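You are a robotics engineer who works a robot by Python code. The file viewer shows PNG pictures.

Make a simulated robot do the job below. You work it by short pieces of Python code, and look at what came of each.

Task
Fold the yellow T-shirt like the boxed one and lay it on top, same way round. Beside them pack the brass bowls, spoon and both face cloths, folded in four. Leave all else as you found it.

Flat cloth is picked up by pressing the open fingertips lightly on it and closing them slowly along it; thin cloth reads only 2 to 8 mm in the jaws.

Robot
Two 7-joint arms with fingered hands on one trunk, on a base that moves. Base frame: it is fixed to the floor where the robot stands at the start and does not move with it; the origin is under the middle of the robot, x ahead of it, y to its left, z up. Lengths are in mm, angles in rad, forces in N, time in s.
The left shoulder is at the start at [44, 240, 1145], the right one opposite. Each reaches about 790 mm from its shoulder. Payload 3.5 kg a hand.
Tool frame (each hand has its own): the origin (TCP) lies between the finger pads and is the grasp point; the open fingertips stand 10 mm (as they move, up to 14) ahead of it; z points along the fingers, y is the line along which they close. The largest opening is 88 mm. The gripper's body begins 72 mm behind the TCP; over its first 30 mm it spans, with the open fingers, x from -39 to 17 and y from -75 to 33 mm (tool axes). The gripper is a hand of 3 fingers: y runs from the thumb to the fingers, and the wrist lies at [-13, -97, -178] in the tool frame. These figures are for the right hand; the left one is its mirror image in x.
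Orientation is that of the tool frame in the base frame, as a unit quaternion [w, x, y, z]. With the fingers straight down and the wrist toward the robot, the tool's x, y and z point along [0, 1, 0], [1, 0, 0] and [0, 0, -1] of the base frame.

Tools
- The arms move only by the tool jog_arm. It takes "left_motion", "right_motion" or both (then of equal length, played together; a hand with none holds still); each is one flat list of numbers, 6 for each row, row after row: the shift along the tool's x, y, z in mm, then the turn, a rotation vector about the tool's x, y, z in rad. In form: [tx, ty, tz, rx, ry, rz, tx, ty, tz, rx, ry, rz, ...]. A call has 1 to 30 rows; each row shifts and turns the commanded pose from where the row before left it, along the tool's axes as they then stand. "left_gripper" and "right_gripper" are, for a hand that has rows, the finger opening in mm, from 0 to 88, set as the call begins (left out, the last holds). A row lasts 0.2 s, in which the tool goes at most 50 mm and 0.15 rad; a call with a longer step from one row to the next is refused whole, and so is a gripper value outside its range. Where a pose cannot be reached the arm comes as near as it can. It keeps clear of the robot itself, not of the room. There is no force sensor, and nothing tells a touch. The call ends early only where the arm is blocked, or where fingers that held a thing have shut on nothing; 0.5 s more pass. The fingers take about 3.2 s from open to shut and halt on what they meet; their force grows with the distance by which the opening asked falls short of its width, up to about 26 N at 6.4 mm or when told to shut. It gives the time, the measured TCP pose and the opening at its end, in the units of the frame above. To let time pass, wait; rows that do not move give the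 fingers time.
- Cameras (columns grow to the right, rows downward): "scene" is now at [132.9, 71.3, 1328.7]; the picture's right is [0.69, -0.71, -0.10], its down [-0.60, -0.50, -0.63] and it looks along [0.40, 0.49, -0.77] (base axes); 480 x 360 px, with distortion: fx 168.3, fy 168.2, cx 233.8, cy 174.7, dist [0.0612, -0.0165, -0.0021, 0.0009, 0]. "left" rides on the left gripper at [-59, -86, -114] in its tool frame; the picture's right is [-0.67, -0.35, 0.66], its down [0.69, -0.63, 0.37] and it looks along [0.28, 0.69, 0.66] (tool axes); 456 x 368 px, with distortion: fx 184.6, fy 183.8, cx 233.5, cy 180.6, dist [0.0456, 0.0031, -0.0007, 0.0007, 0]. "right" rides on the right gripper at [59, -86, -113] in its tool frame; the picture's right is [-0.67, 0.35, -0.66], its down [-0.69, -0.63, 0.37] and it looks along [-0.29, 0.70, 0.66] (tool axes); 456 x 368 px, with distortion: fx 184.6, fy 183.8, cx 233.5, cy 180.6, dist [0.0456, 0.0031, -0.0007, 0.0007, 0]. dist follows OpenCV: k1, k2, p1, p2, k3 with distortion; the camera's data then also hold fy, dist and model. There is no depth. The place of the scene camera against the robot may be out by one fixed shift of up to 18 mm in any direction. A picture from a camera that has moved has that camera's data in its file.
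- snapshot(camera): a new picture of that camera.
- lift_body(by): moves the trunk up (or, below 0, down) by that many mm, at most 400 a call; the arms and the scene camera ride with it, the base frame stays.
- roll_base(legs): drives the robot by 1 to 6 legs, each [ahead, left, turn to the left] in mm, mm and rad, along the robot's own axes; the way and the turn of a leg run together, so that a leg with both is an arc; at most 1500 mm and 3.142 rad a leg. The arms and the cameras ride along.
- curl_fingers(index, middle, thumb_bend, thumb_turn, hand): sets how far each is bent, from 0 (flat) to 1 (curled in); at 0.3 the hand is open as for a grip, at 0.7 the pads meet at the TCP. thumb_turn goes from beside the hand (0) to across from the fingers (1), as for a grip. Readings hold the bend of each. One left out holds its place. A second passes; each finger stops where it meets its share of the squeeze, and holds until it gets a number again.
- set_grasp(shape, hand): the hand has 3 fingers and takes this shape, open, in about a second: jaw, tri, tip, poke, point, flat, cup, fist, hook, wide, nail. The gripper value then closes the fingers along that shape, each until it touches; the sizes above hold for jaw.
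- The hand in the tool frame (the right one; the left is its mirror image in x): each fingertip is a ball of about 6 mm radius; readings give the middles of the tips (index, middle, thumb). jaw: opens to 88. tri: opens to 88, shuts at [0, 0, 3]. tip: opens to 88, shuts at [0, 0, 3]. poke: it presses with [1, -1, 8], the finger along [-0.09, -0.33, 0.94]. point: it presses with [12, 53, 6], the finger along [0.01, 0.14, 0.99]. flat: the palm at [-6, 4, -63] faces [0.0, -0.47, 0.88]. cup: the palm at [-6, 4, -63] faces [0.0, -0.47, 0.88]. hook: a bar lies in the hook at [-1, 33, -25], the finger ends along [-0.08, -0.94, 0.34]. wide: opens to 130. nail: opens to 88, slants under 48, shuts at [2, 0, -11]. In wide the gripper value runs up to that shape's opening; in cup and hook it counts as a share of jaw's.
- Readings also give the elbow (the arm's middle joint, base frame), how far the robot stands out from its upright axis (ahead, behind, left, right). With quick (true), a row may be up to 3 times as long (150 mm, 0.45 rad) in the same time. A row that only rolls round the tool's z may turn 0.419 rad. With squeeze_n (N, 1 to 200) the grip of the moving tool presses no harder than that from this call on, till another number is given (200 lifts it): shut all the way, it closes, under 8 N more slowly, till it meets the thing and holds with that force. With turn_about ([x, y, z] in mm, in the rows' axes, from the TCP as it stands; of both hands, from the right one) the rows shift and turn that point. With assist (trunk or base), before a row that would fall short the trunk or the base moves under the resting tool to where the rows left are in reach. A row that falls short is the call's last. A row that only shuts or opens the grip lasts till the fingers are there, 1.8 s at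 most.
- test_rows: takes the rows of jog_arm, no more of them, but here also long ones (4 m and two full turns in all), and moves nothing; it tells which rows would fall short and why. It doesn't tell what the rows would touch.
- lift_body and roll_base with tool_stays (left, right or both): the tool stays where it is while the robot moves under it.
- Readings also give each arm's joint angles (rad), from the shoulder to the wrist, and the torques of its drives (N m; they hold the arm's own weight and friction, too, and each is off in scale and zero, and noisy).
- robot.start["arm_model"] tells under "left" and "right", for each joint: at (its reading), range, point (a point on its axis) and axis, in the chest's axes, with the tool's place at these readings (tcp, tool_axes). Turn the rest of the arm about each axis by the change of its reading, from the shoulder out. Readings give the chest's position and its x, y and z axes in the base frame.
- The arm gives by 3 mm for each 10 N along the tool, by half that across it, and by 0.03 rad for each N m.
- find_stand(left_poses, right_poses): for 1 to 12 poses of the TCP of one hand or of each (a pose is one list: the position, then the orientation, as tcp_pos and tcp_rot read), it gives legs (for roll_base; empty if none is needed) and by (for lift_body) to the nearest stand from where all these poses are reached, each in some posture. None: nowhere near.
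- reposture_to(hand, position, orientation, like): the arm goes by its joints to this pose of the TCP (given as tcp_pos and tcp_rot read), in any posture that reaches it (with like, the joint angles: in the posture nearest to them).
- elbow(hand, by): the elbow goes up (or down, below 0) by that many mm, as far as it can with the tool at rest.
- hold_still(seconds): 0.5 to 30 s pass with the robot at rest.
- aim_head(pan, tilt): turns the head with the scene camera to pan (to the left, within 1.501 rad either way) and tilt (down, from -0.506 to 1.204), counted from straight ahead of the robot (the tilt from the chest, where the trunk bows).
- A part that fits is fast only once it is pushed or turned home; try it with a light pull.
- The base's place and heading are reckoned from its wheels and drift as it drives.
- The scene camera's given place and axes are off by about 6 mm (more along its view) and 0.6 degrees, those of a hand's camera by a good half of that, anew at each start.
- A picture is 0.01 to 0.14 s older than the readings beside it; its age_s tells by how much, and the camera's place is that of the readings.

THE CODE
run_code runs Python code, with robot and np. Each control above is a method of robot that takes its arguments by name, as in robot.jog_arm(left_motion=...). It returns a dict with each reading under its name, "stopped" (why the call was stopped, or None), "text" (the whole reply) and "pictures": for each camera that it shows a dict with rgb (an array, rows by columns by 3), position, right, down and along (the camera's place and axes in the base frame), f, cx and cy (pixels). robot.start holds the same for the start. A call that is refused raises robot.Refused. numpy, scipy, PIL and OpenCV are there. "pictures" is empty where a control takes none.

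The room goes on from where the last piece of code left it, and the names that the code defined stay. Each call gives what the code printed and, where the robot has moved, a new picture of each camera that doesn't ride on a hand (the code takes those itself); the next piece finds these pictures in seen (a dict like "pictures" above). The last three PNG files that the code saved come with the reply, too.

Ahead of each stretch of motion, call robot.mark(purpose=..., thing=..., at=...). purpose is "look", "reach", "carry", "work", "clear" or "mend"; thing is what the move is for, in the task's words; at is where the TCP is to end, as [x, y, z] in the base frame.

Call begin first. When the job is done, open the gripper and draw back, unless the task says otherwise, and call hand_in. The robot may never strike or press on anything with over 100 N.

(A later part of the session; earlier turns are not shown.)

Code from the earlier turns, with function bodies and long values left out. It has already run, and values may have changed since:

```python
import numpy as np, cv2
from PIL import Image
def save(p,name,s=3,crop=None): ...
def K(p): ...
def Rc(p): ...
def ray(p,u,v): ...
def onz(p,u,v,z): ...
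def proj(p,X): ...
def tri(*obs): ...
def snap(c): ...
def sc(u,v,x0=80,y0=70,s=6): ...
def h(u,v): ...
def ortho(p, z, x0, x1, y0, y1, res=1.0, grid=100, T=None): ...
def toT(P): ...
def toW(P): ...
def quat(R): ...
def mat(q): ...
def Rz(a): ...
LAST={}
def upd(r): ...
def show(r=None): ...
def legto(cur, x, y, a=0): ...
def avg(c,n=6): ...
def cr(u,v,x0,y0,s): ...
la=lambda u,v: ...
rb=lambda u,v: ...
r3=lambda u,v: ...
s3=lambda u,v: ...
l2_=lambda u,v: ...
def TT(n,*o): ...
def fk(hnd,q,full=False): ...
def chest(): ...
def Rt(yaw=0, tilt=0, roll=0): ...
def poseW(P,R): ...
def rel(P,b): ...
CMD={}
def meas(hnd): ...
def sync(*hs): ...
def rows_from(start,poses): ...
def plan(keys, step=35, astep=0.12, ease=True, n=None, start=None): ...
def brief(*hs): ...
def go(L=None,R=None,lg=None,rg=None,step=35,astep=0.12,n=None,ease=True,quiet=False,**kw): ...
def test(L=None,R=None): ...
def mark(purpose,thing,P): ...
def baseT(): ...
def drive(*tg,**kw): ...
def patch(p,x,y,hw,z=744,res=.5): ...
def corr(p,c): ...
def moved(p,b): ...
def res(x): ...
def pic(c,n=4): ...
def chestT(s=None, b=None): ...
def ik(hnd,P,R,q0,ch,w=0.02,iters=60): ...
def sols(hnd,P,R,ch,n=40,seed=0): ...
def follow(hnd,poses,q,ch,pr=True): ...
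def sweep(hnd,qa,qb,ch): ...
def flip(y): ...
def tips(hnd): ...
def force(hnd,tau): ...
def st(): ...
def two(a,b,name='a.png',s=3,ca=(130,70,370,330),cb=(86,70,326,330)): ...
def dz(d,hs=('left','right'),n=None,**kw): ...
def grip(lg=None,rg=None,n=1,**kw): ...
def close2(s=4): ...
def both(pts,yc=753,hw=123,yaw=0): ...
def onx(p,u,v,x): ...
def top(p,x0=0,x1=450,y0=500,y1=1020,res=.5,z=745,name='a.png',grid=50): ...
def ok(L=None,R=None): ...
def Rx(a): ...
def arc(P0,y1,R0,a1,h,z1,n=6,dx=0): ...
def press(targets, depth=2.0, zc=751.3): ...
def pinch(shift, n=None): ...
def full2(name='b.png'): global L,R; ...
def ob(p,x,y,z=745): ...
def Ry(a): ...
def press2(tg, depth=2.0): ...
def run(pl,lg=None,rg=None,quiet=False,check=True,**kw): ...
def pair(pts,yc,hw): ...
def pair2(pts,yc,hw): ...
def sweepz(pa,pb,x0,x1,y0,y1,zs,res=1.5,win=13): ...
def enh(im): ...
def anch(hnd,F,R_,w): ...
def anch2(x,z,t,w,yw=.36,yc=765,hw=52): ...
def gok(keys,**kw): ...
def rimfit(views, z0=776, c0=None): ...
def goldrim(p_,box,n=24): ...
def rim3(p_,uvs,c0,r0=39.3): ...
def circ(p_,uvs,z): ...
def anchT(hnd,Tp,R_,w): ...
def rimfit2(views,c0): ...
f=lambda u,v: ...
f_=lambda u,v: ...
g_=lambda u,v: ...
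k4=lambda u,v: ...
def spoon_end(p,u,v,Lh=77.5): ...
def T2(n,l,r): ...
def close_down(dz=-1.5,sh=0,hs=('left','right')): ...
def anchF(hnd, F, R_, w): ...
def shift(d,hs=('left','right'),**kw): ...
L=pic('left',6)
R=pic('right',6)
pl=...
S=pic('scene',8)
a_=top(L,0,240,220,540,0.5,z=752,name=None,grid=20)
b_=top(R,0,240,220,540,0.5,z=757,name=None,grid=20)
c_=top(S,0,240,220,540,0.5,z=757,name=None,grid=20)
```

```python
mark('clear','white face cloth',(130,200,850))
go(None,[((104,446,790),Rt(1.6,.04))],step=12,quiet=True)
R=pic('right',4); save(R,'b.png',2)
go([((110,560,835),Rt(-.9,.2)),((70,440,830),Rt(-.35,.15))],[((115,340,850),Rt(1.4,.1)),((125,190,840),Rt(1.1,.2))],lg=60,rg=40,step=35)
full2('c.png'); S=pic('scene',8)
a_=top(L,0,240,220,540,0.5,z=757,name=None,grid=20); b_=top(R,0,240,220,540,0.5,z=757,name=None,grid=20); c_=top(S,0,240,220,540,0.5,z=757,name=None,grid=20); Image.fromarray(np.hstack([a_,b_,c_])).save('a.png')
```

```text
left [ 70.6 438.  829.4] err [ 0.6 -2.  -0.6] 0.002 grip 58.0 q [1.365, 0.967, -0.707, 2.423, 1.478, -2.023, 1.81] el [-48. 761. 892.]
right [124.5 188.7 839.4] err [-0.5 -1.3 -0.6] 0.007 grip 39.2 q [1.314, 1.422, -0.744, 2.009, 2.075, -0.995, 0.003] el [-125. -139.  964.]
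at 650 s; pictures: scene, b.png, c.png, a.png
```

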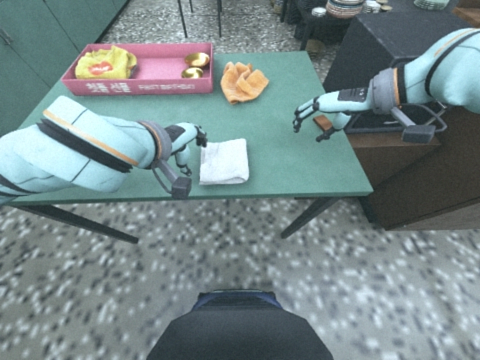

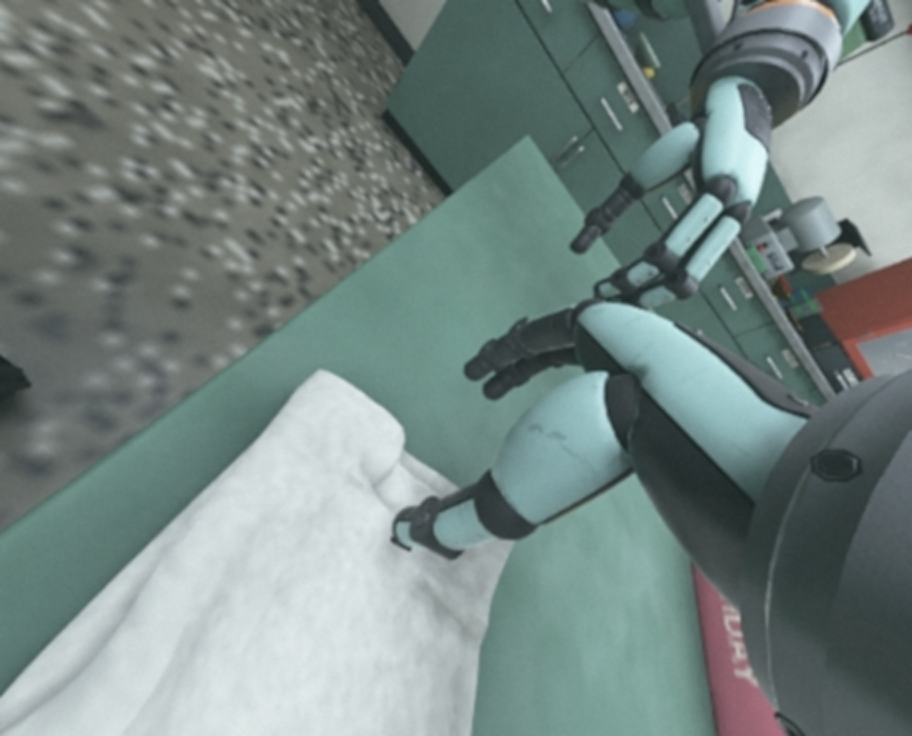

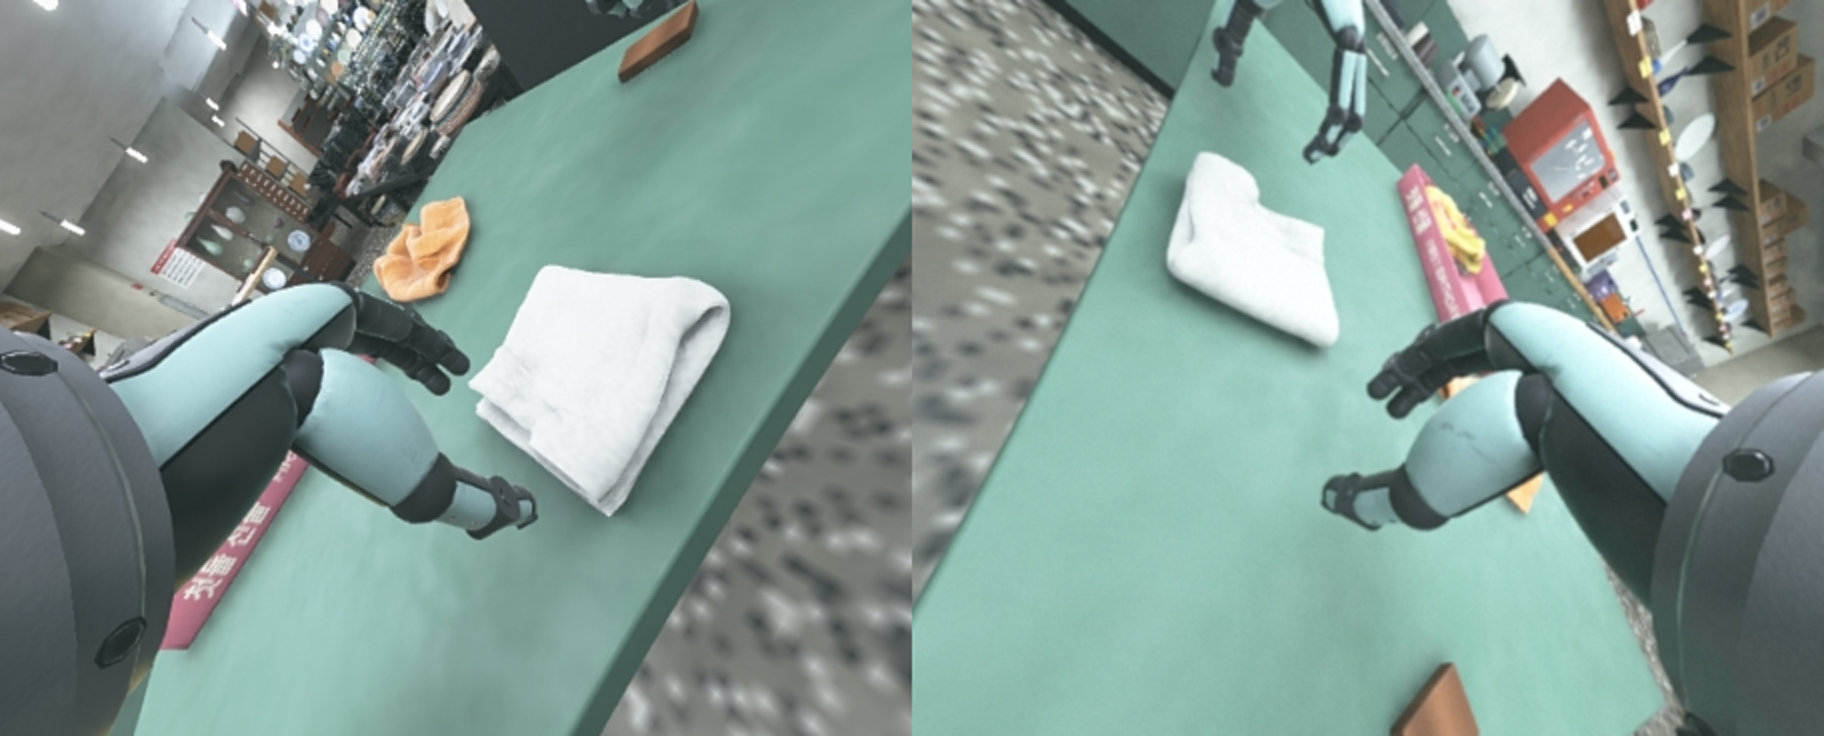

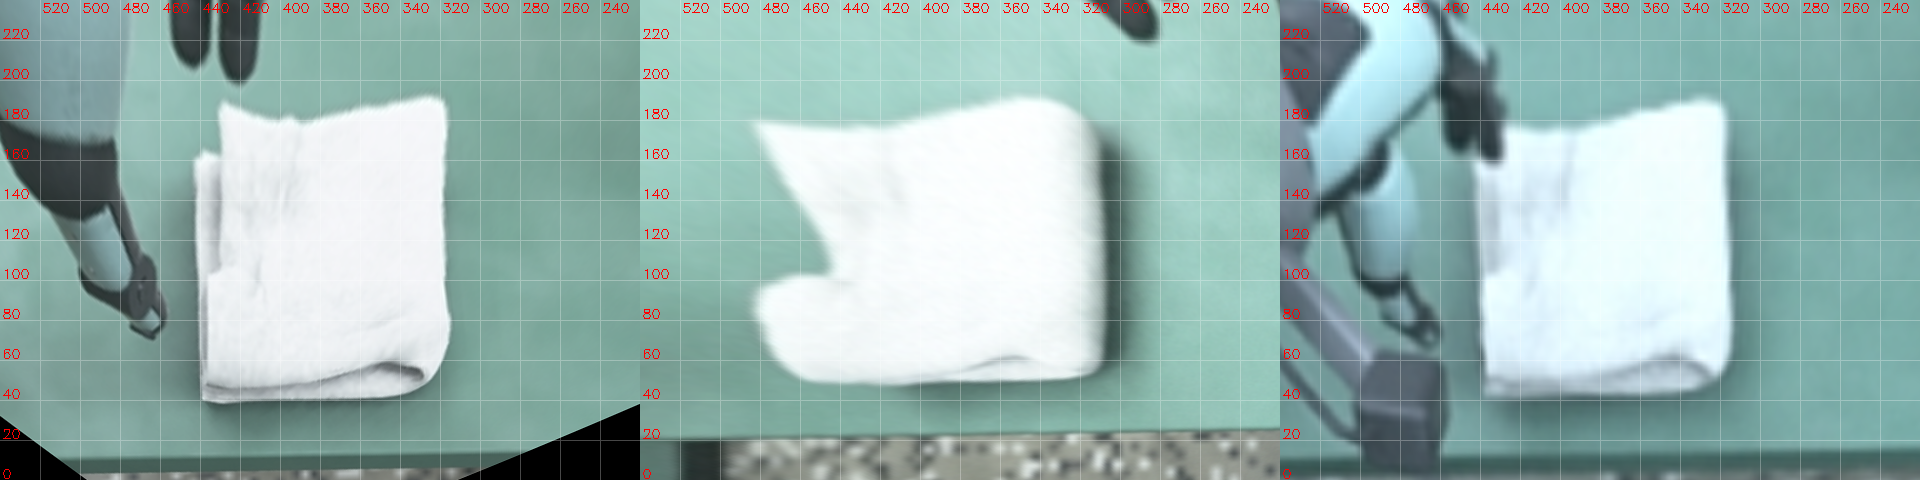

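```python
yw=-0.05; Y=382
seq=[anch('left',(83,Y,790),Rt(yw,.1),60),anch('left',(83,Y,758),Rt(yw,.1),60)]
seq2=[anch('left',(68,Y,758),Rt(yw,.22),60),anch('left',(48,Y,758),Rt(yw,.48),60),anch('left',(22,Y,758),Rt(yw,.75),60)]
seq3=[anch('left',(22,Y,758),Rt(yw,.75),8)]
q_=follow('left',[CMD['left']]+seq+seq2+seq3,np.array(LAST['left_joint angles']),chestT())
print(ok(seq+seq2+seq3,None))
```

```text
left [ 70. 440. 830.] [ 1.35  0.98 -0.69  2.42  1.47 -2.01  1.79] 0.0 0.0 [-50. 763. 890.]
  left [ 47. 382. 789.] [ 1.61  0.73 -1.11  2.34  1.63 -2.43  2.6 ] 0.0 0.0 [  1. 676. 911.]
  left [ 47. 382. 757.] [ 1.51  0.71 -1.14  2.32  1.49 -2.4   2.54] 0.1 0.0 [ -8. 678. 880.]
  left [ 32. 382. 753.] [ 1.51  0.69 -1.25  2.4   1.42 -2.54  2.73] 0.1 0.001 [ -8. 671. 875.]
  left [ 15. 382. 744.] [ 1.23  0.56 -1.29  2.46  1.07 -2.86  2.75] 0.1 0.001 [-51. 662. 788.]
  left [ -6. 381. 736.] [ 1.14  0.52 -1.54  2.42  0.55 -2.86  2.72] 0.1 0.001 [-74. 660. 759.]
  left [ 13. 380. 753.] [ 1.22  0.55 -1.48  2.43  0.65 -2.86  2.72] 0.1 0.0 [-57. 660. 779.]
True
at 650 s; pictures: scene
```

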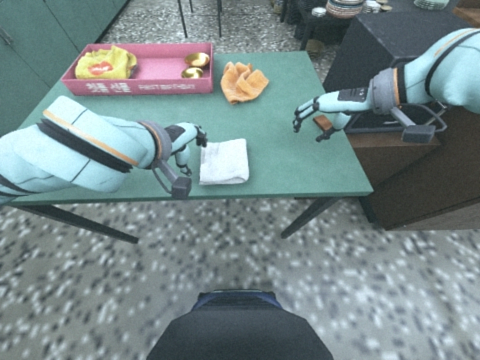

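```python
for yw,pm in ((-0.3,.7),(-0.45,.7)):
    seq=[anch('left',(83,Y,790),Rt(yw,.1),60),anch('left',(83,Y,758),Rt(yw,.1),60)]
    seq2=[anch('left',(68,Y,758),Rt(yw,.2),60),anch('left',(48,Y,758),Rt(yw,.45),60),anch('left',(22,Y,758),Rt(yw,pm),60)]
    seq3=[anch('left',(22,Y,758),Rt(yw,pm),8)]
    q_=follow('left',[CMD['left']]+seq+seq2+seq3,np.array(LAST['left_joint angles']),chestT())
    print(ok(seq+seq2+seq3,None))
```

```text
left [ 70. 440. 830.] [ 1.35  0.98 -0.69  2.42  1.47 -2.01  1.79] 0.0 0.0 [-50. 763. 890.]
  left [ 48. 391. 789.] [ 1.42  0.79 -0.92  2.39  1.43 -2.18  2.07] 0.0 0.0 [-23. 709. 873.]
  left [ 48. 391. 757.] [ 1.33  0.77 -0.96  2.37  1.28 -2.12  2.01] 0.1 0.0 [-36. 712. 847.]
  left [ 33. 391. 754.] [ 1.27  0.76 -1.01  2.46  1.12 -2.16  2.06] 0.1 0.0 [-45. 715. 831.]
  left [ 15. 390. 745.] [ 0.53  0.27 -0.7   2.51  0.26 -1.86  1.11] 7.5 0.021 [-231.  639.  666.]
  left [ -7. 389. 737.] [-0.16 -0.18 -0.62  2.51 -0.11 -0.86  0.09] 0.0 0.0 [-438.  522.  695.]
  left [ 12. 383. 754.] [-0.05 -0.23 -0.6   2.5  -0.08 -0.98  0.11] 0.1 0.0 [-408.  506.  686.]
left hand would fall short: row 4, 5, 6 (row 4: joint 4 at its end (1 is at the shoulder); short by 8.0 mm and 0.105 rad; another posture of the arm reaches the last pose; with assist the robot looks for a place from which the rows are in reach)
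left fingertips at the last pose, as now bent (base frame): [[137.0, 702.0, 774.0], [136.0, 716.0, 774.0], [81.0, 706.0, 728.0]]
False
  left [ 70. 440. 830.] [ 1.35  0.98 -0.69  2.42  1.47 -2.01  1.79] 0.0 0.0 [-50. 763. 890.]
  left [ 50. 396. 789.] [ 1.33  0.83 -0.82  2.39  1.37 -2.01  1.77] 0.2 0.0 [-38. 727. 859.]
  left [ 50. 396. 757.] [ 1.24  0.81 -0.86  2.38  1.23 -1.95  1.71] 0.1 0.0 [-52. 730. 834.]
  left [ 35. 396. 754.] [ 1.16  0.81 -0.88  2.47  1.05 -1.94  1.73] 0.1 0.0 [-67. 736. 816.]
  left [ 17. 395. 745.] [ 0.25 -0.15 -0.41  2.51  0.37 -1.63  0.33] 9.9 0.026 [-324.  531.  662.]
  left [ -5. 393. 737.] [-0.24 -0.4  -0.44  2.51  0.5  -1.01 -0.49] 8.8 0.02 [-441.  462.  720.]
  left [ 13. 384. 754.] [-0.11 -0.4  -0.44  2.51  0.4  -1.09 -0.34] 3.6 0.008 [-411.  462.  705.]
left hand would fall short: row 4, 5, 6 (row 4: joint 4 at its end (1 is at the shoulder); short by 9.0 mm and 0.105 rad; the last pose is in reach with the trunk moved by 50.0 mm; with assist the robot looks for a place from which the rows are in reach)
left fingertips at the last pose, as now bent (base frame): [[135.0, 699.0, 774.0], [137.0, 713.0, 774.0], [81.0, 712.0, 728.0]]
False
at 650 s; pictures: scene
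```

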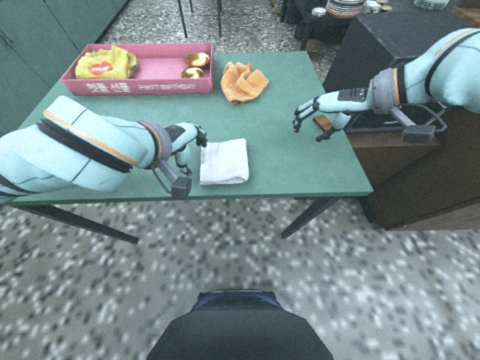

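```python
yw,pm=-0.2,.72
seq=[anch('left',(83,Y,790),Rt(yw,.1),60),anch('left',(83,Y,758),Rt(yw,.1),60)]
seq2=[anch('left',(68,Y,758),Rt(yw,.2),60),anch('left',(48,Y,758),Rt(yw,.45),60),anch('left',(22,Y,758),Rt(yw,pm),60)]
seq3=[anch('left',(22,Y,758),Rt(yw,pm),8)]
cp,cR=chestT(); 
q_=follow('left',[(CMD['left'][0]+[-65,0,0],CMD['left'][1])]+seq+seq2+seq3,np.array(LAST['left_joint angles']),(cp+[-65,0,0],cR))
```

```text
left [  5. 440. 830.] [ 1.35  0.98 -0.69  2.42  1.47 -2.01  1.79] 0.0 0.0 [-115.  763.  890.]
  left [ 47. 387. 789.] [ 1.43  0.74 -0.88  2.15  1.34 -2.1   1.94] 0.0 0.0 [-83. 696. 870.]
  left [ 47. 387. 757.] [ 1.36  0.73 -0.92  2.14  1.22 -2.03  1.89] 0.1 0.0 [-93. 698. 849.]
  left [ 32. 387. 754.] [ 1.31  0.73 -0.96  2.24  1.08 -2.05  1.95] 0.1 0.0 [-102.  703.  836.]
  left [ 15. 387. 745.] [ 1.2   0.74 -1.1   2.36  0.65 -2.02  2.02] 0.0 0.0 [-123.  713.  809.]
  left [ -7. 386. 736.] [ 1.13  0.73 -1.33  2.39  0.15 -2.01  2.12] 0.0 0.0 [-142.  719.  788.]
  left [ 12. 382. 754.] [ 1.18  0.74 -1.27  2.37  0.22 -1.99  2.1 ] 0.1 0.0 [-130.  716.  801.]
at 650 s; pictures: none, as the robot has not moved
```

```python
mark('reach','white face cloth',(13,382,754))
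drive((-497,355,0))
go([((30,415,820),Rt(-.27,.12))]+seq[:1],None,step=25,quiet=True)
L=pic('left',6); top(L,-20,220,280,500,0.4,z=755,name='a.png',grid=20); print(tips('left').round(1))
```

```text
base [-495.16   351.188   -0.005] None
[[ 81.1 374.7 790.1]
 [ 84.6 389.7 790. ]
 [ 11.9 394.5 783.2]]
at 653 s; pictures: scene, a.png
```

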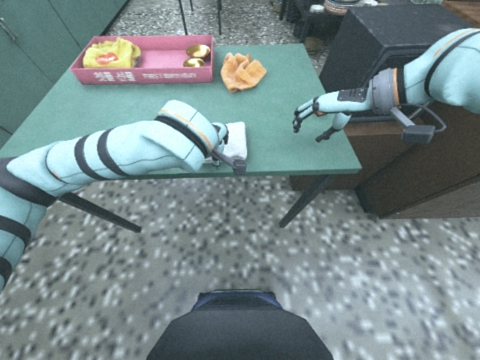

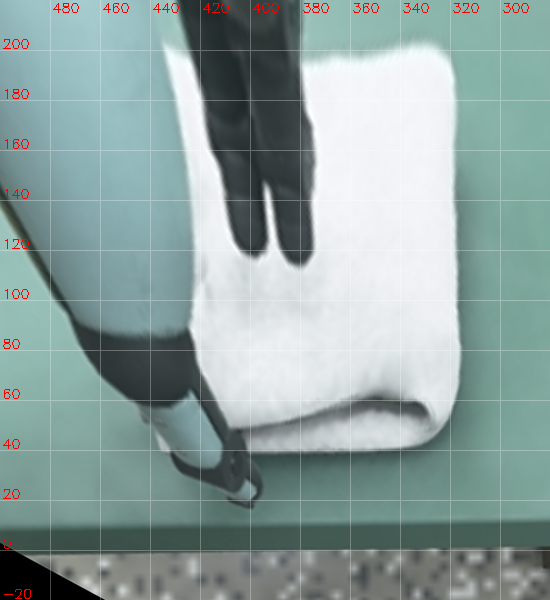

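```python
go([anch('left',(82,Y,757.5),Rt(yw,.1),60)],None,step=10,quiet=True); st()
seq2=[anch('left',(67,Y,757.5),Rt(yw,.2),60),anch('left',(46,Y,757.5),Rt(yw,.45),60),anch('left',(20,Y,757.5),Rt(yw,pm),60)]
go(seq2,None,step=12,astep=0.07); st()
full2('c.png'); S=pic('scene',6); top(S,-60,200,260,520,0.4,z=755,name='a.png',grid=20)
```

```text
left [ 46.  388.1 757.9] err [-0.2  0.9  1.2] g 58.2 tipz [758.8 758.7 751.7] tau [10.62, 3.42, 4.38, 2.1, -0.08, 0.08] bend [0.43, 0.43, 0.44, 0.99]
right [ 58.4 188.5 839.2] err [-0.8 -0.3  0.9] g 39.2 tipz [841.5 841.  830.7] tau [8.41, 7.11, 4.86, 0.21, 0.05, 0.28] bend [0.52, 0.52, 0.53, 1.0]
left [ -9.1 386.6 736.7] err [-0.3  0.8  0.8] 0.003 grip 60.0 q [1.119, 0.724, -1.323, 2.398, 0.155, -2.035, 2.114] el [-146.  718.  785.]
left [ -9.1 386.6 736.7] err [-0.3  0.8  0.8] g 60.0 tipz [758.3 758.  710.8] tau [7.87, 2.32, 2.85, 3.42, -0.04, 0.01] bend [0.43, 0.42, 0.43, 0.99]
right [ 58.5 188.6 839.1] err [-0.7 -0.2  0.8] g 39.2 tipz [841.3 840.9 830.7] tau [8.75, 7.28, 4.92, 0.49, 0.05, 0.28] bend [0.52, 0.52, 0.53, 1.0]
at 657 s; pictures: scene, c.png, a.png
```

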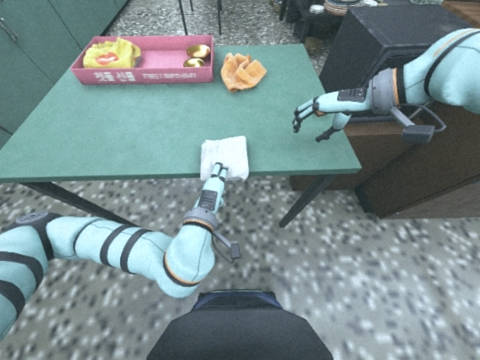

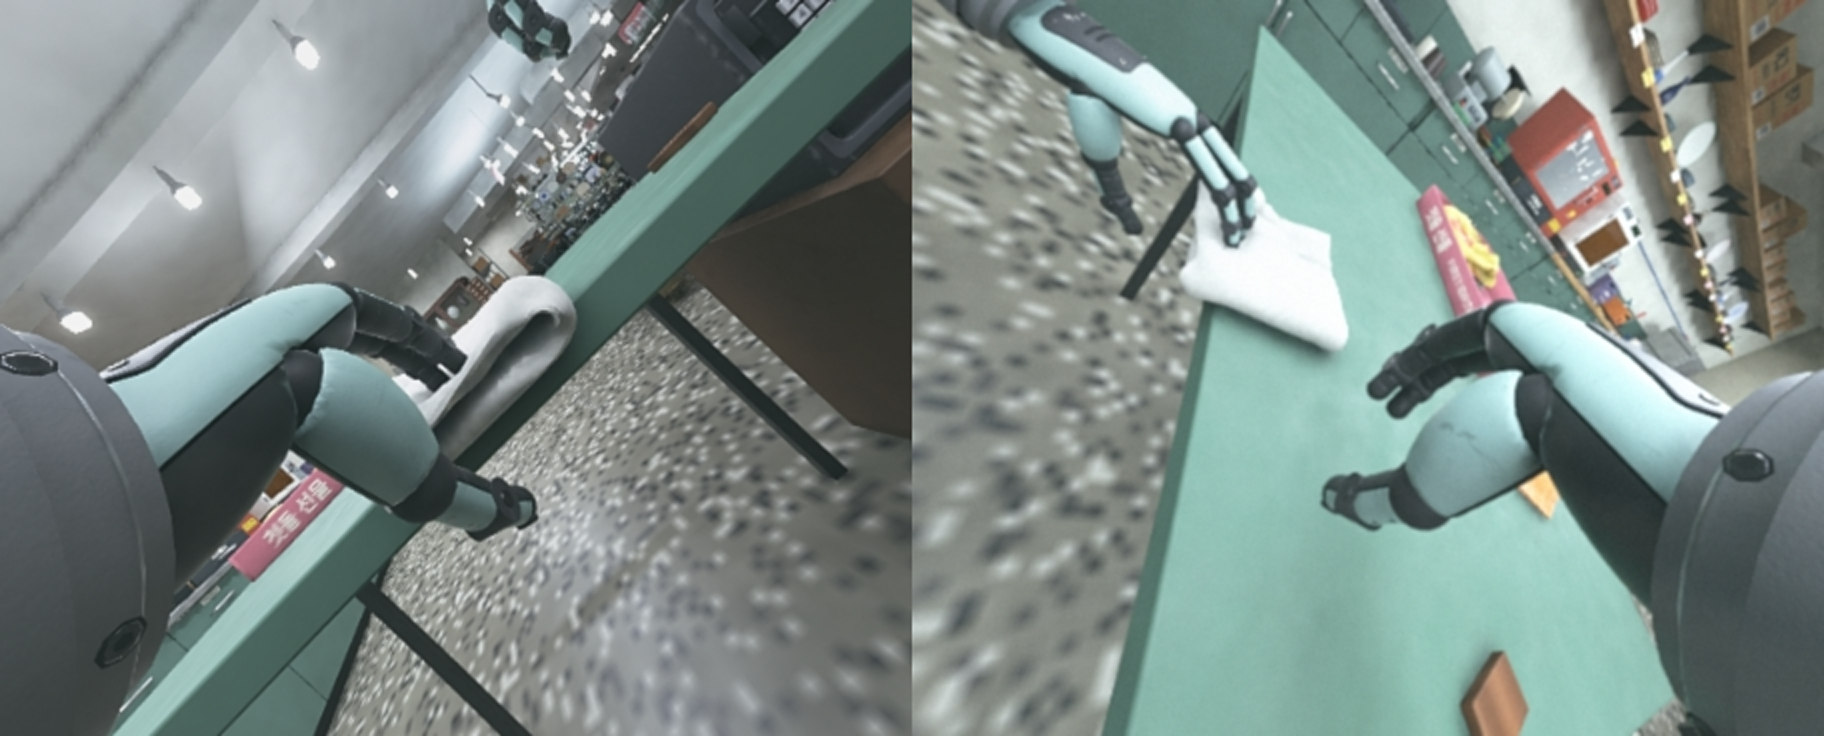

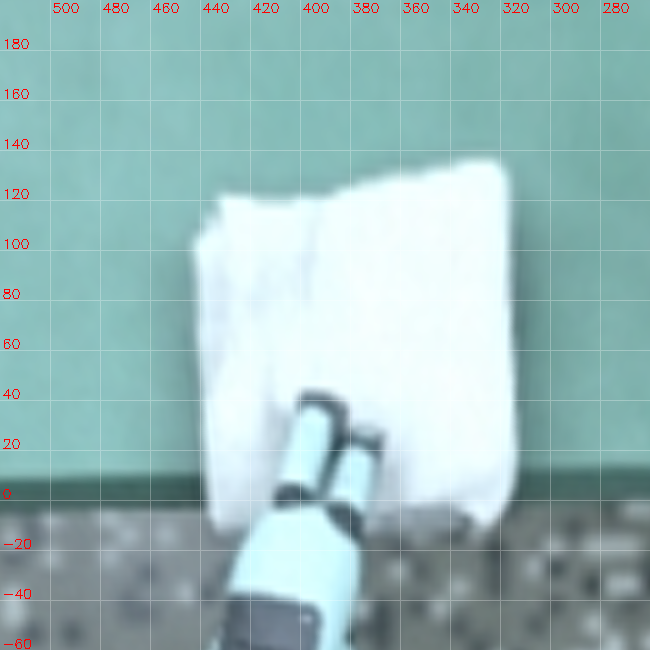

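```python
pl=plan({'left':[anch('left',(16,Y,758),Rt(yw,pm),4)]},n=11,ease=False); pl['left']+=[pl['left'][-1]]*3
run(pl,0,None,quiet=True); st()
mark('carry','white face cloth',(530,635,765))
go([(CMD['left'][0]+[15,0,40],Rt(yw,.6))],None,step=12,quiet=True); st()
L=pic('left',6);R=pic('right',6); two(L,R,'c.png',s=5,ca=(160,100,340,280),cb=(90,40,270,220))
```

```text
left [  6.4 381.9 756.3] err [-1.5  0.3  1.5] g 0.0 tipz [754.8 755.  747.4] tau [8.25, 3.29, 3.9, 2.86, -0.17, -0.19] bend [0.7, 0.7, 0.7, 1.0]
right [ 58.4 188.5 839.1] err [-0.8 -0.3  0.8] g 39.2 tipz [841.4 840.9 830.6] tau [8.98, 7.53, 4.97, 0.57, 0.07, 0.28] bend [0.52, 0.52, 0.53, 1.0]
left [ 21.8 382.3 795.3] err [-1.1  0.7  0.5] g 0.0 tipz [792.9 793.  787.2] tau [10.1, 3.34, 4.42, 2.99, -0.58, -0.12] bend [0.7, 0.71, 0.7, 1.0]
right [ 58.7 188.5 839. ] err [-0.5 -0.3  0.7] g 39.2 tipz [841.3 840.8 830.5] tau [8.68, 7.67, 4.87, 0.59, 0.07, 0.3] bend [0.52, 0.52, 0.53, 1.0]
at 662 s; pictures: scene, c.png
```

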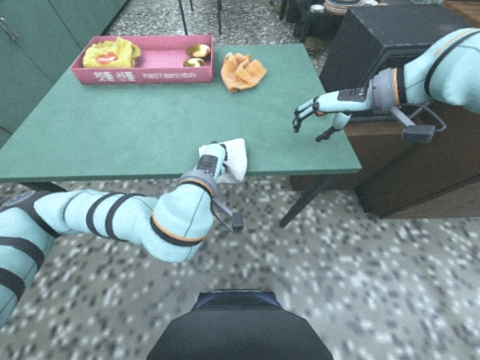

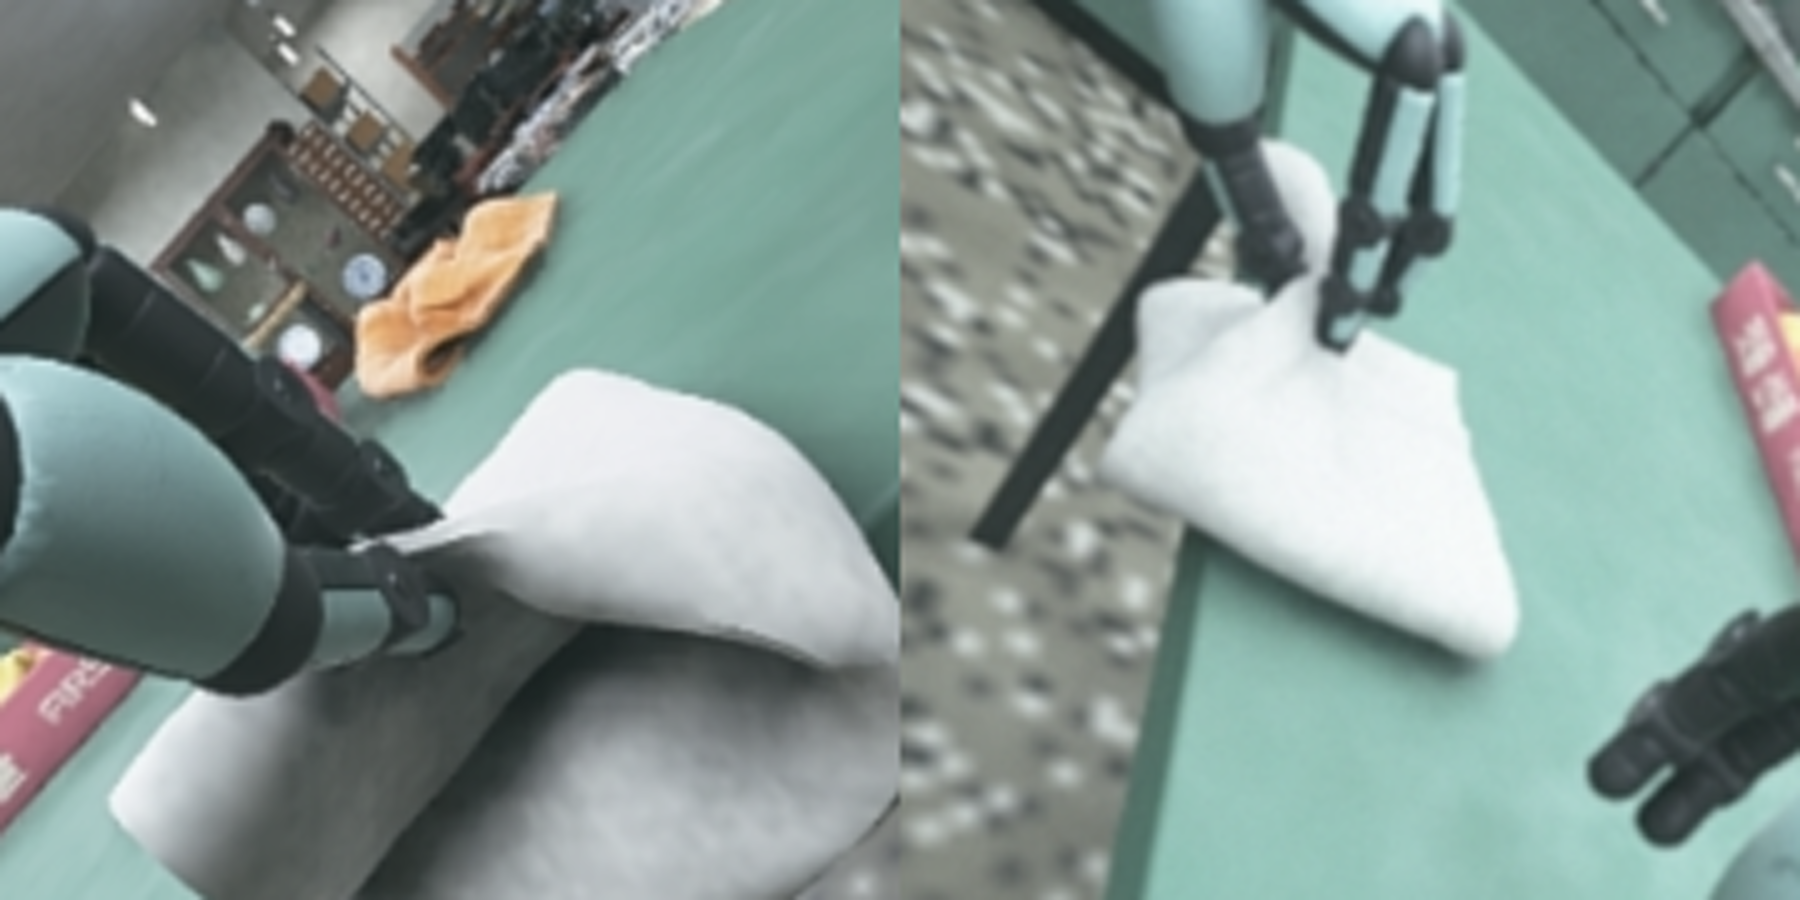

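```python
full2('c.png'); S=pic('scene',8); save(S,'a.png',8,(170,120,290,210))
```

```text
at 662 s; pictures: c.png, a.png
```

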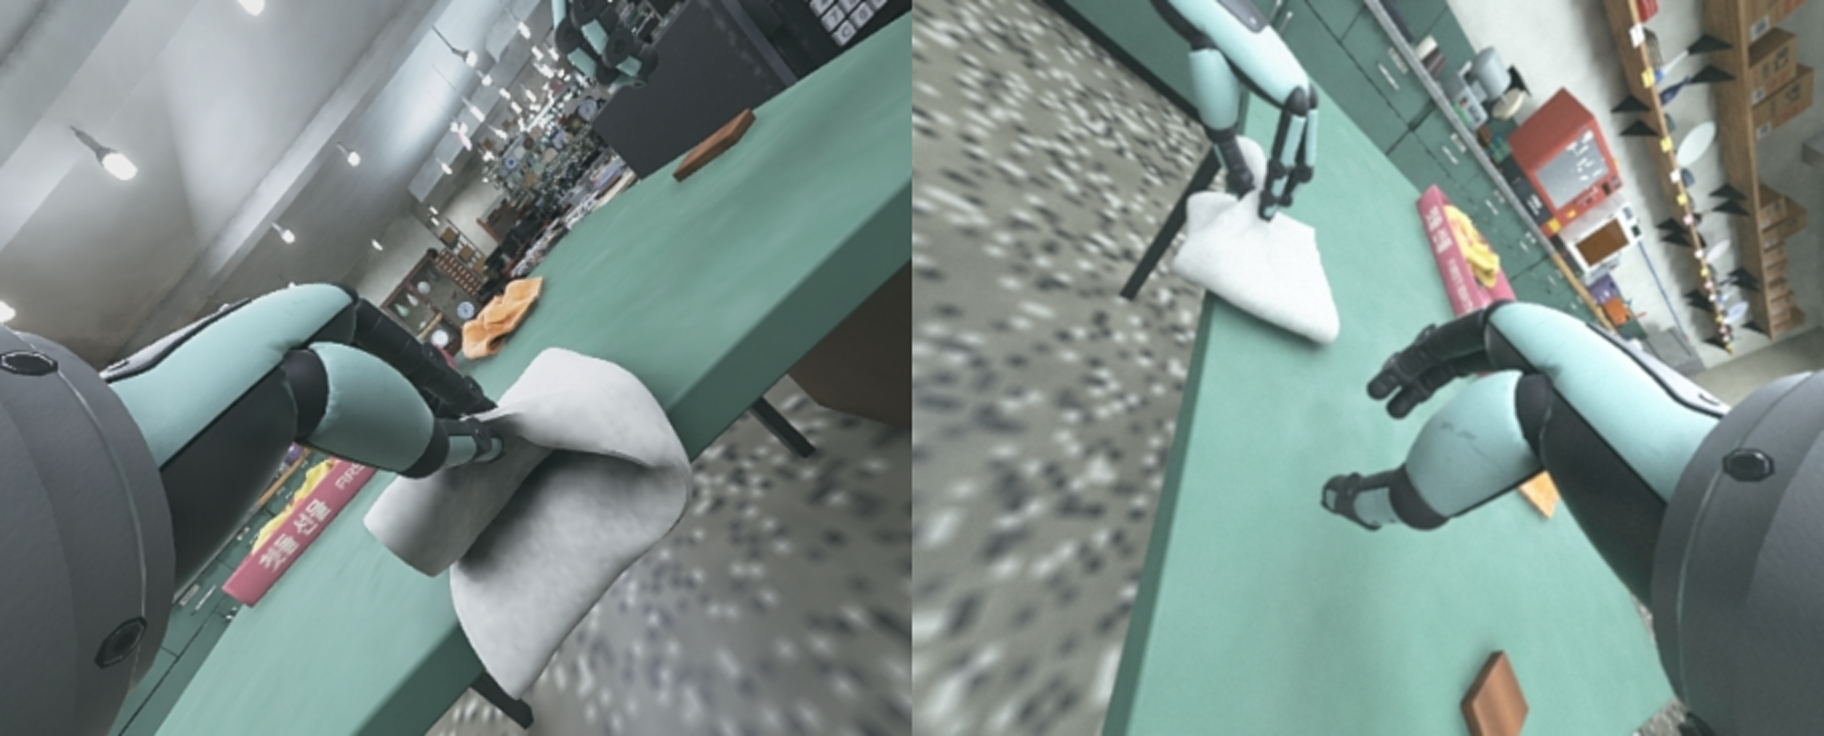

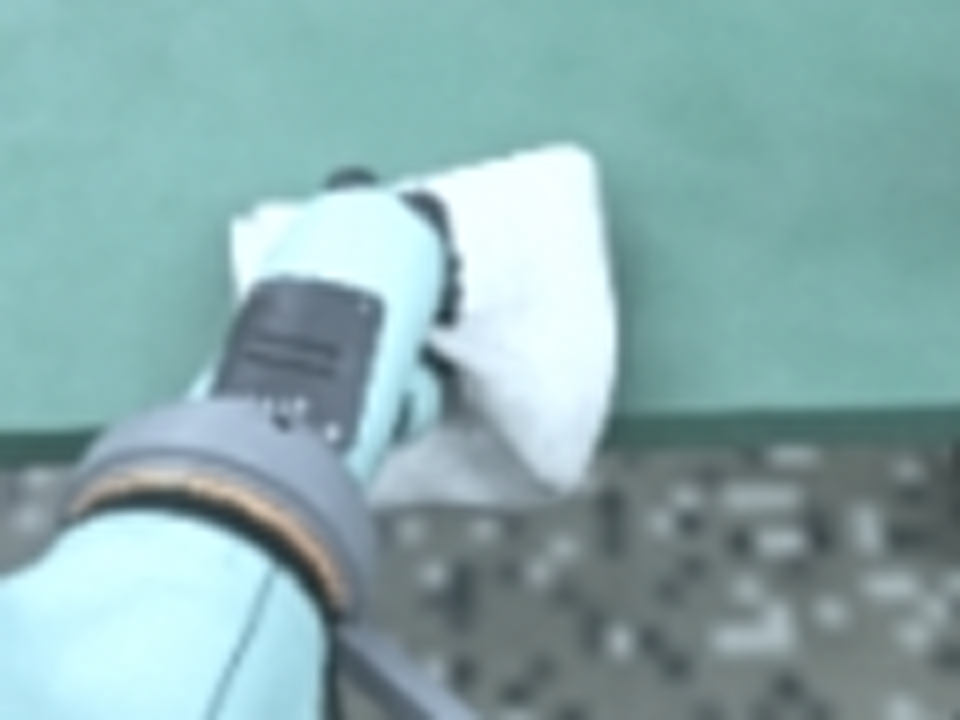

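```python
mark('mend','white face cloth',(0,384,764))
go([((6,384,778),Rt(yw,.42)),((0,384,767),Rt(yw,.25))],None,step=10,astep=0.08,quiet=True)
L=pic('left',6);R=pic('right',6); two(L,R,'b.png',s=5,ca=(160,100,340,280),cb=(90,40,270,220))
pl=plan({'left':[anch('left',(17,381,768),Rt(yw,.22),12),anch('left',(28,381,764),Rt(yw,.18),24),anch('left',(28,381,758),Rt(yw,.15),42),anch('left',(28,381,757.5),Rt(yw,.15),66)]},n=12,ease=False); pl['left']+=[pl['left'][-1]]
run(pl,66,None,quiet=True); st()
L=pic('left',6);R=pic('right',6); two(L,R,'c.png',s=5,ca=(160,100,340,280),cb=(90,40,270,220))
S=pic('scene',6); top(S,-60,200,260,520,0.4,z=755,name='a.png',grid=20)
```

```text
left [-11.1 387.6 755.7] err [-0.5  0.8  1.3] g 66.0 tipz [758.2 758.7 747. ] tau [9.72, 2.74, 3.7, 2.14, 0.08, 0.01] bend [0.4, 0.4, 0.4, 0.99]
right [ 58.4 188.4 839. ] err [-0.8 -0.4  0.7] g 39.2 tipz [841.3 840.8 830.5] tau [8.88, 7.23, 4.87, 0.39, 0.04, 0.26] bend [0.52, 0.52, 0.53, 1.0]
at 666 s; pictures: scene, b.png, c.png, a.png
```

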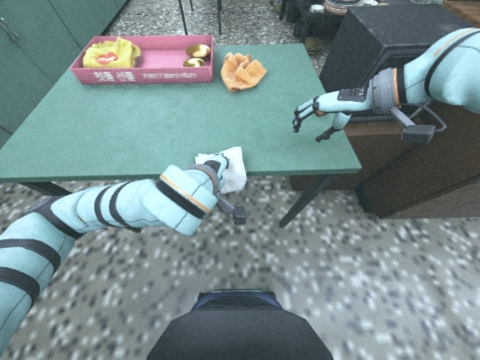

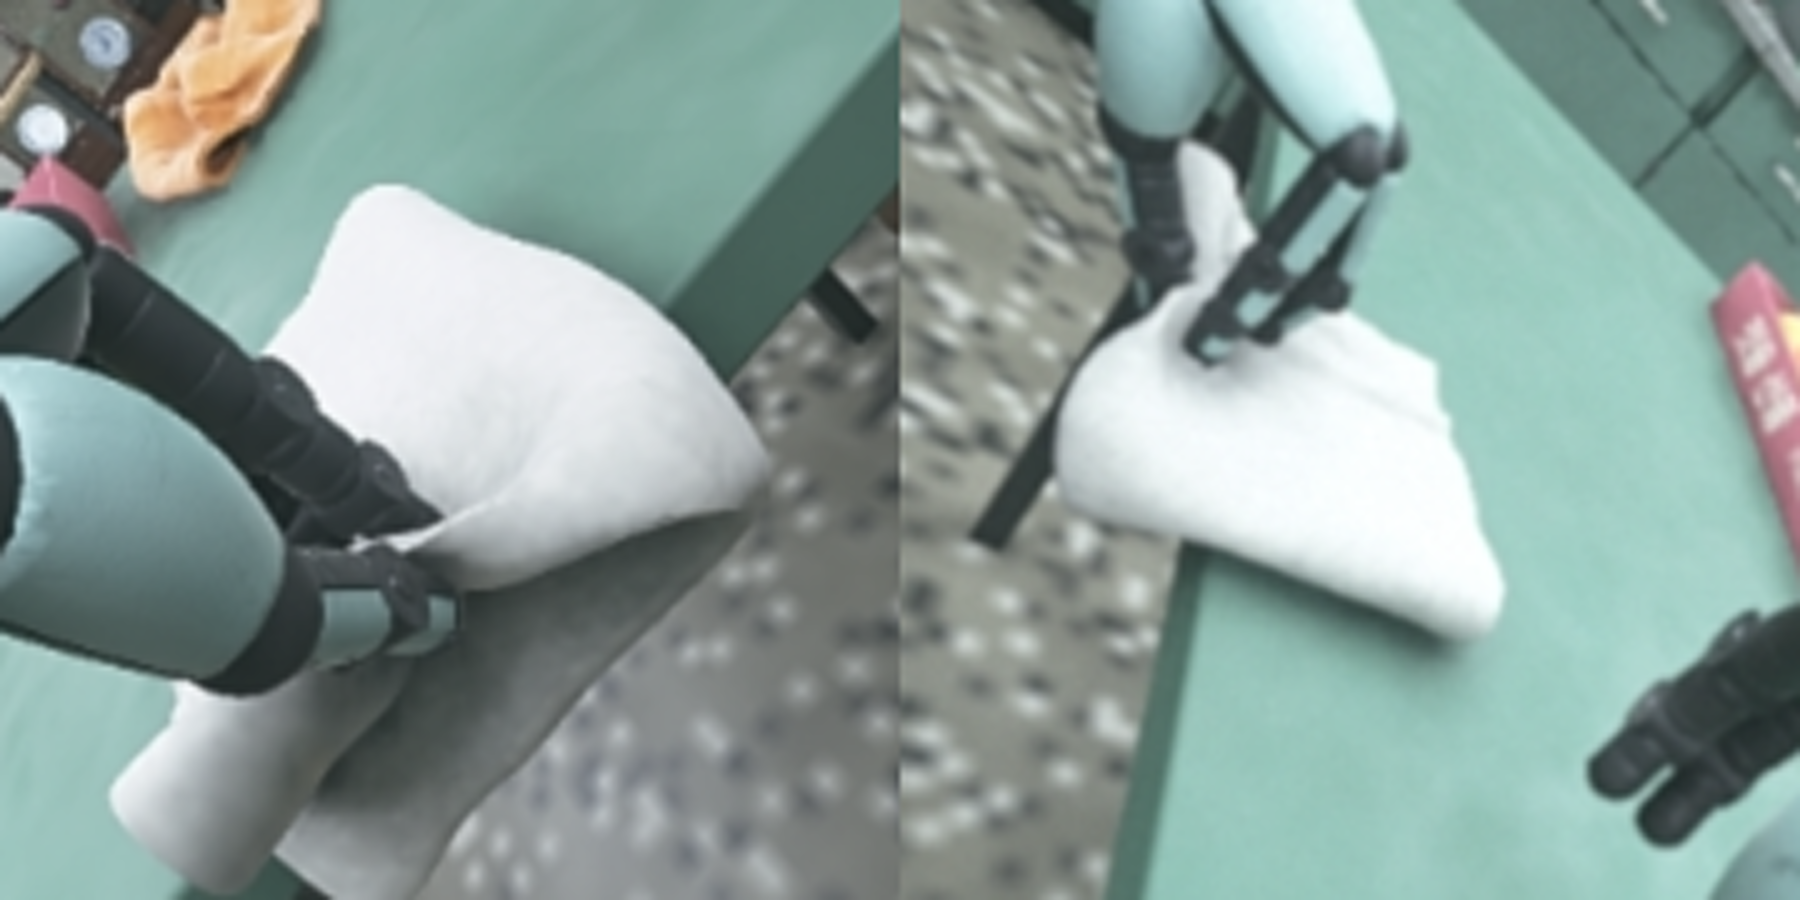

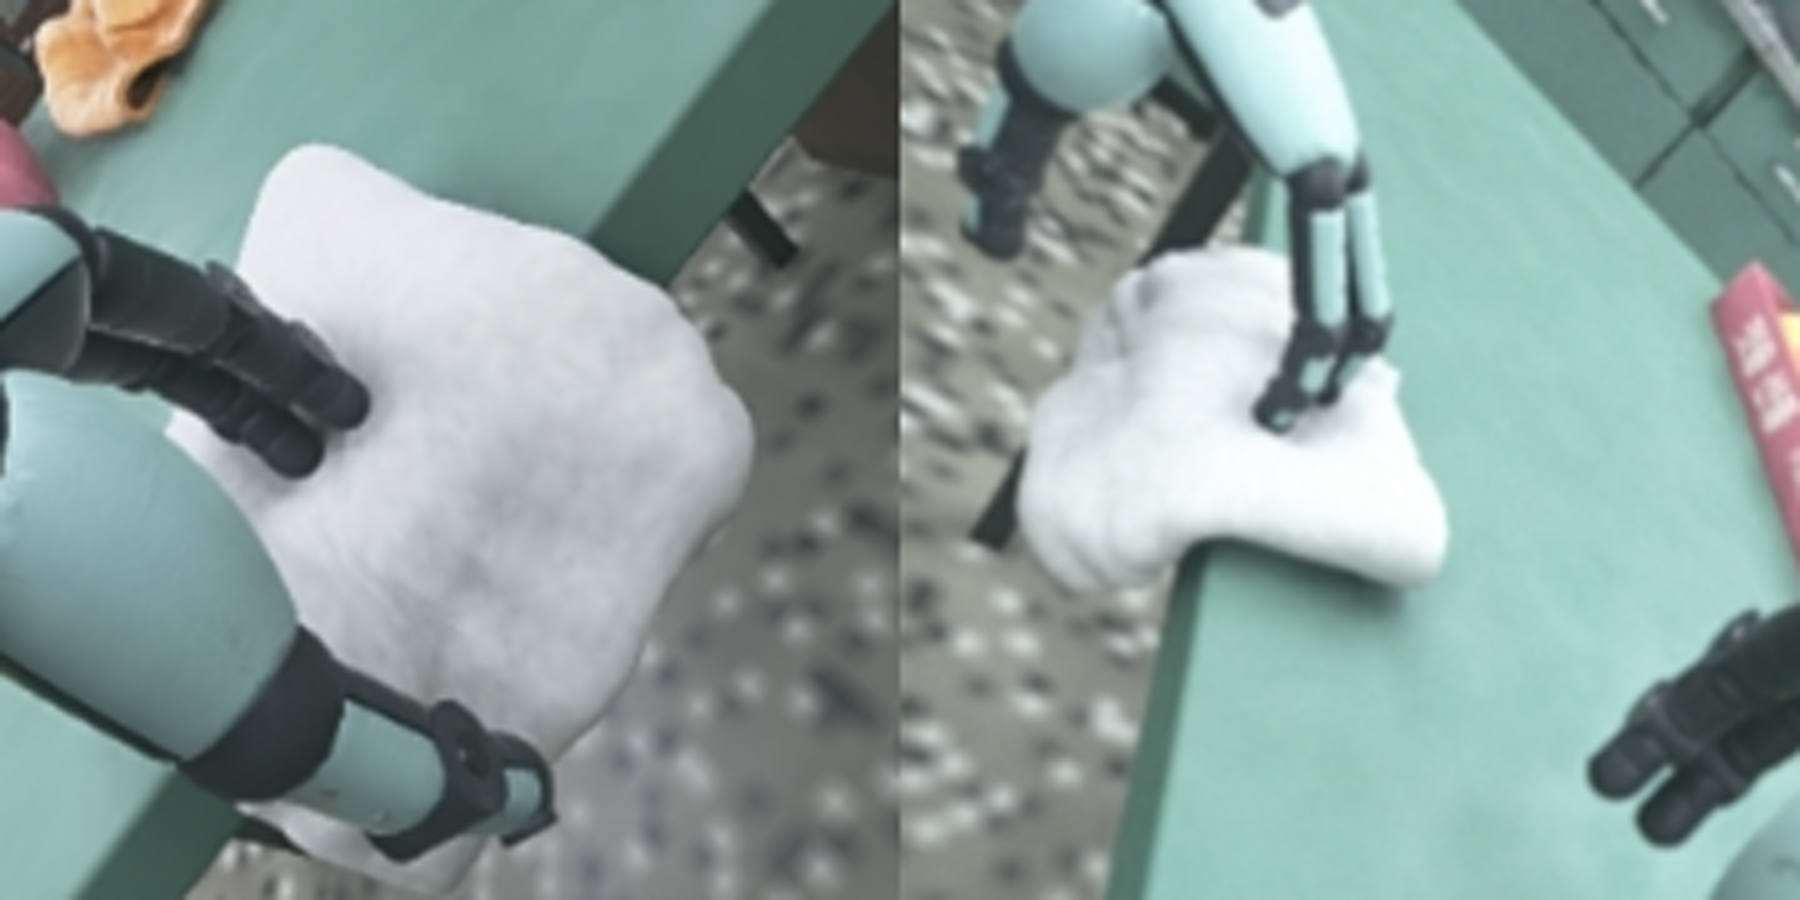

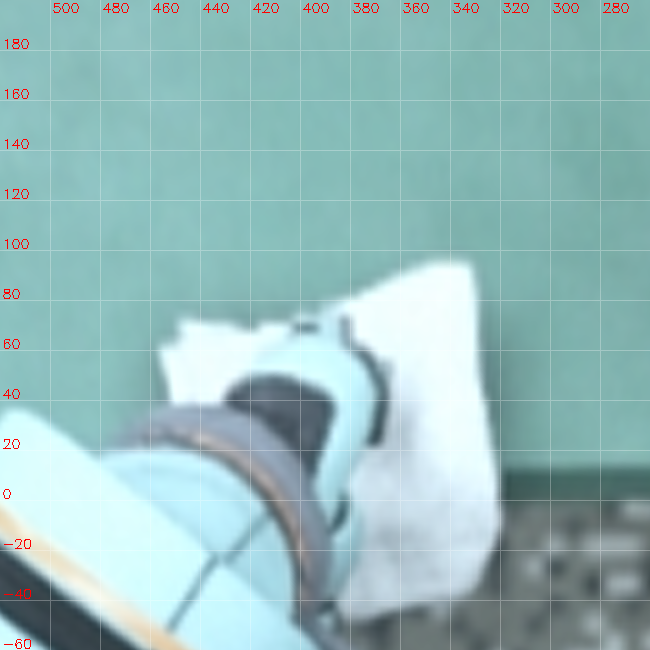

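```python
go([anch('left',(28,381,757),Rt(yw,.08),66),anch('left',(95,381,757),Rt(yw,.0),66)],None,step=10,quiet=True); st()
L=pic('left',6);R=pic('right',6); two(L,R,'c.png',s=5,ca=(160,100,340,280),cb=(90,40,270,220))
S=pic('scene',6); top(S,-60,200,260,520,0.4,z=755,name='a.png',grid=20)
```

```text
left [ 56.2 387.5 761.1] err [-0.2  0.7  1.3] g 66.0 tipz [757.8 758.3 758.3] tau [11.33, 2.89, 4.08, 2.43, -0.18, 0.09] bend [0.4, 0.4, 0.4, 0.99]
right [ 58.5 188.5 839.1] err [-0.7 -0.3  0.8] g 39.2 tipz [841.4 840.9 830.6] tau [8.71, 7.7, 4.96, 0.56, 0.08, 0.26] bend [0.52, 0.52, 0.53, 1.0]
at 669 s; pictures: scene, c.png, a.png
```

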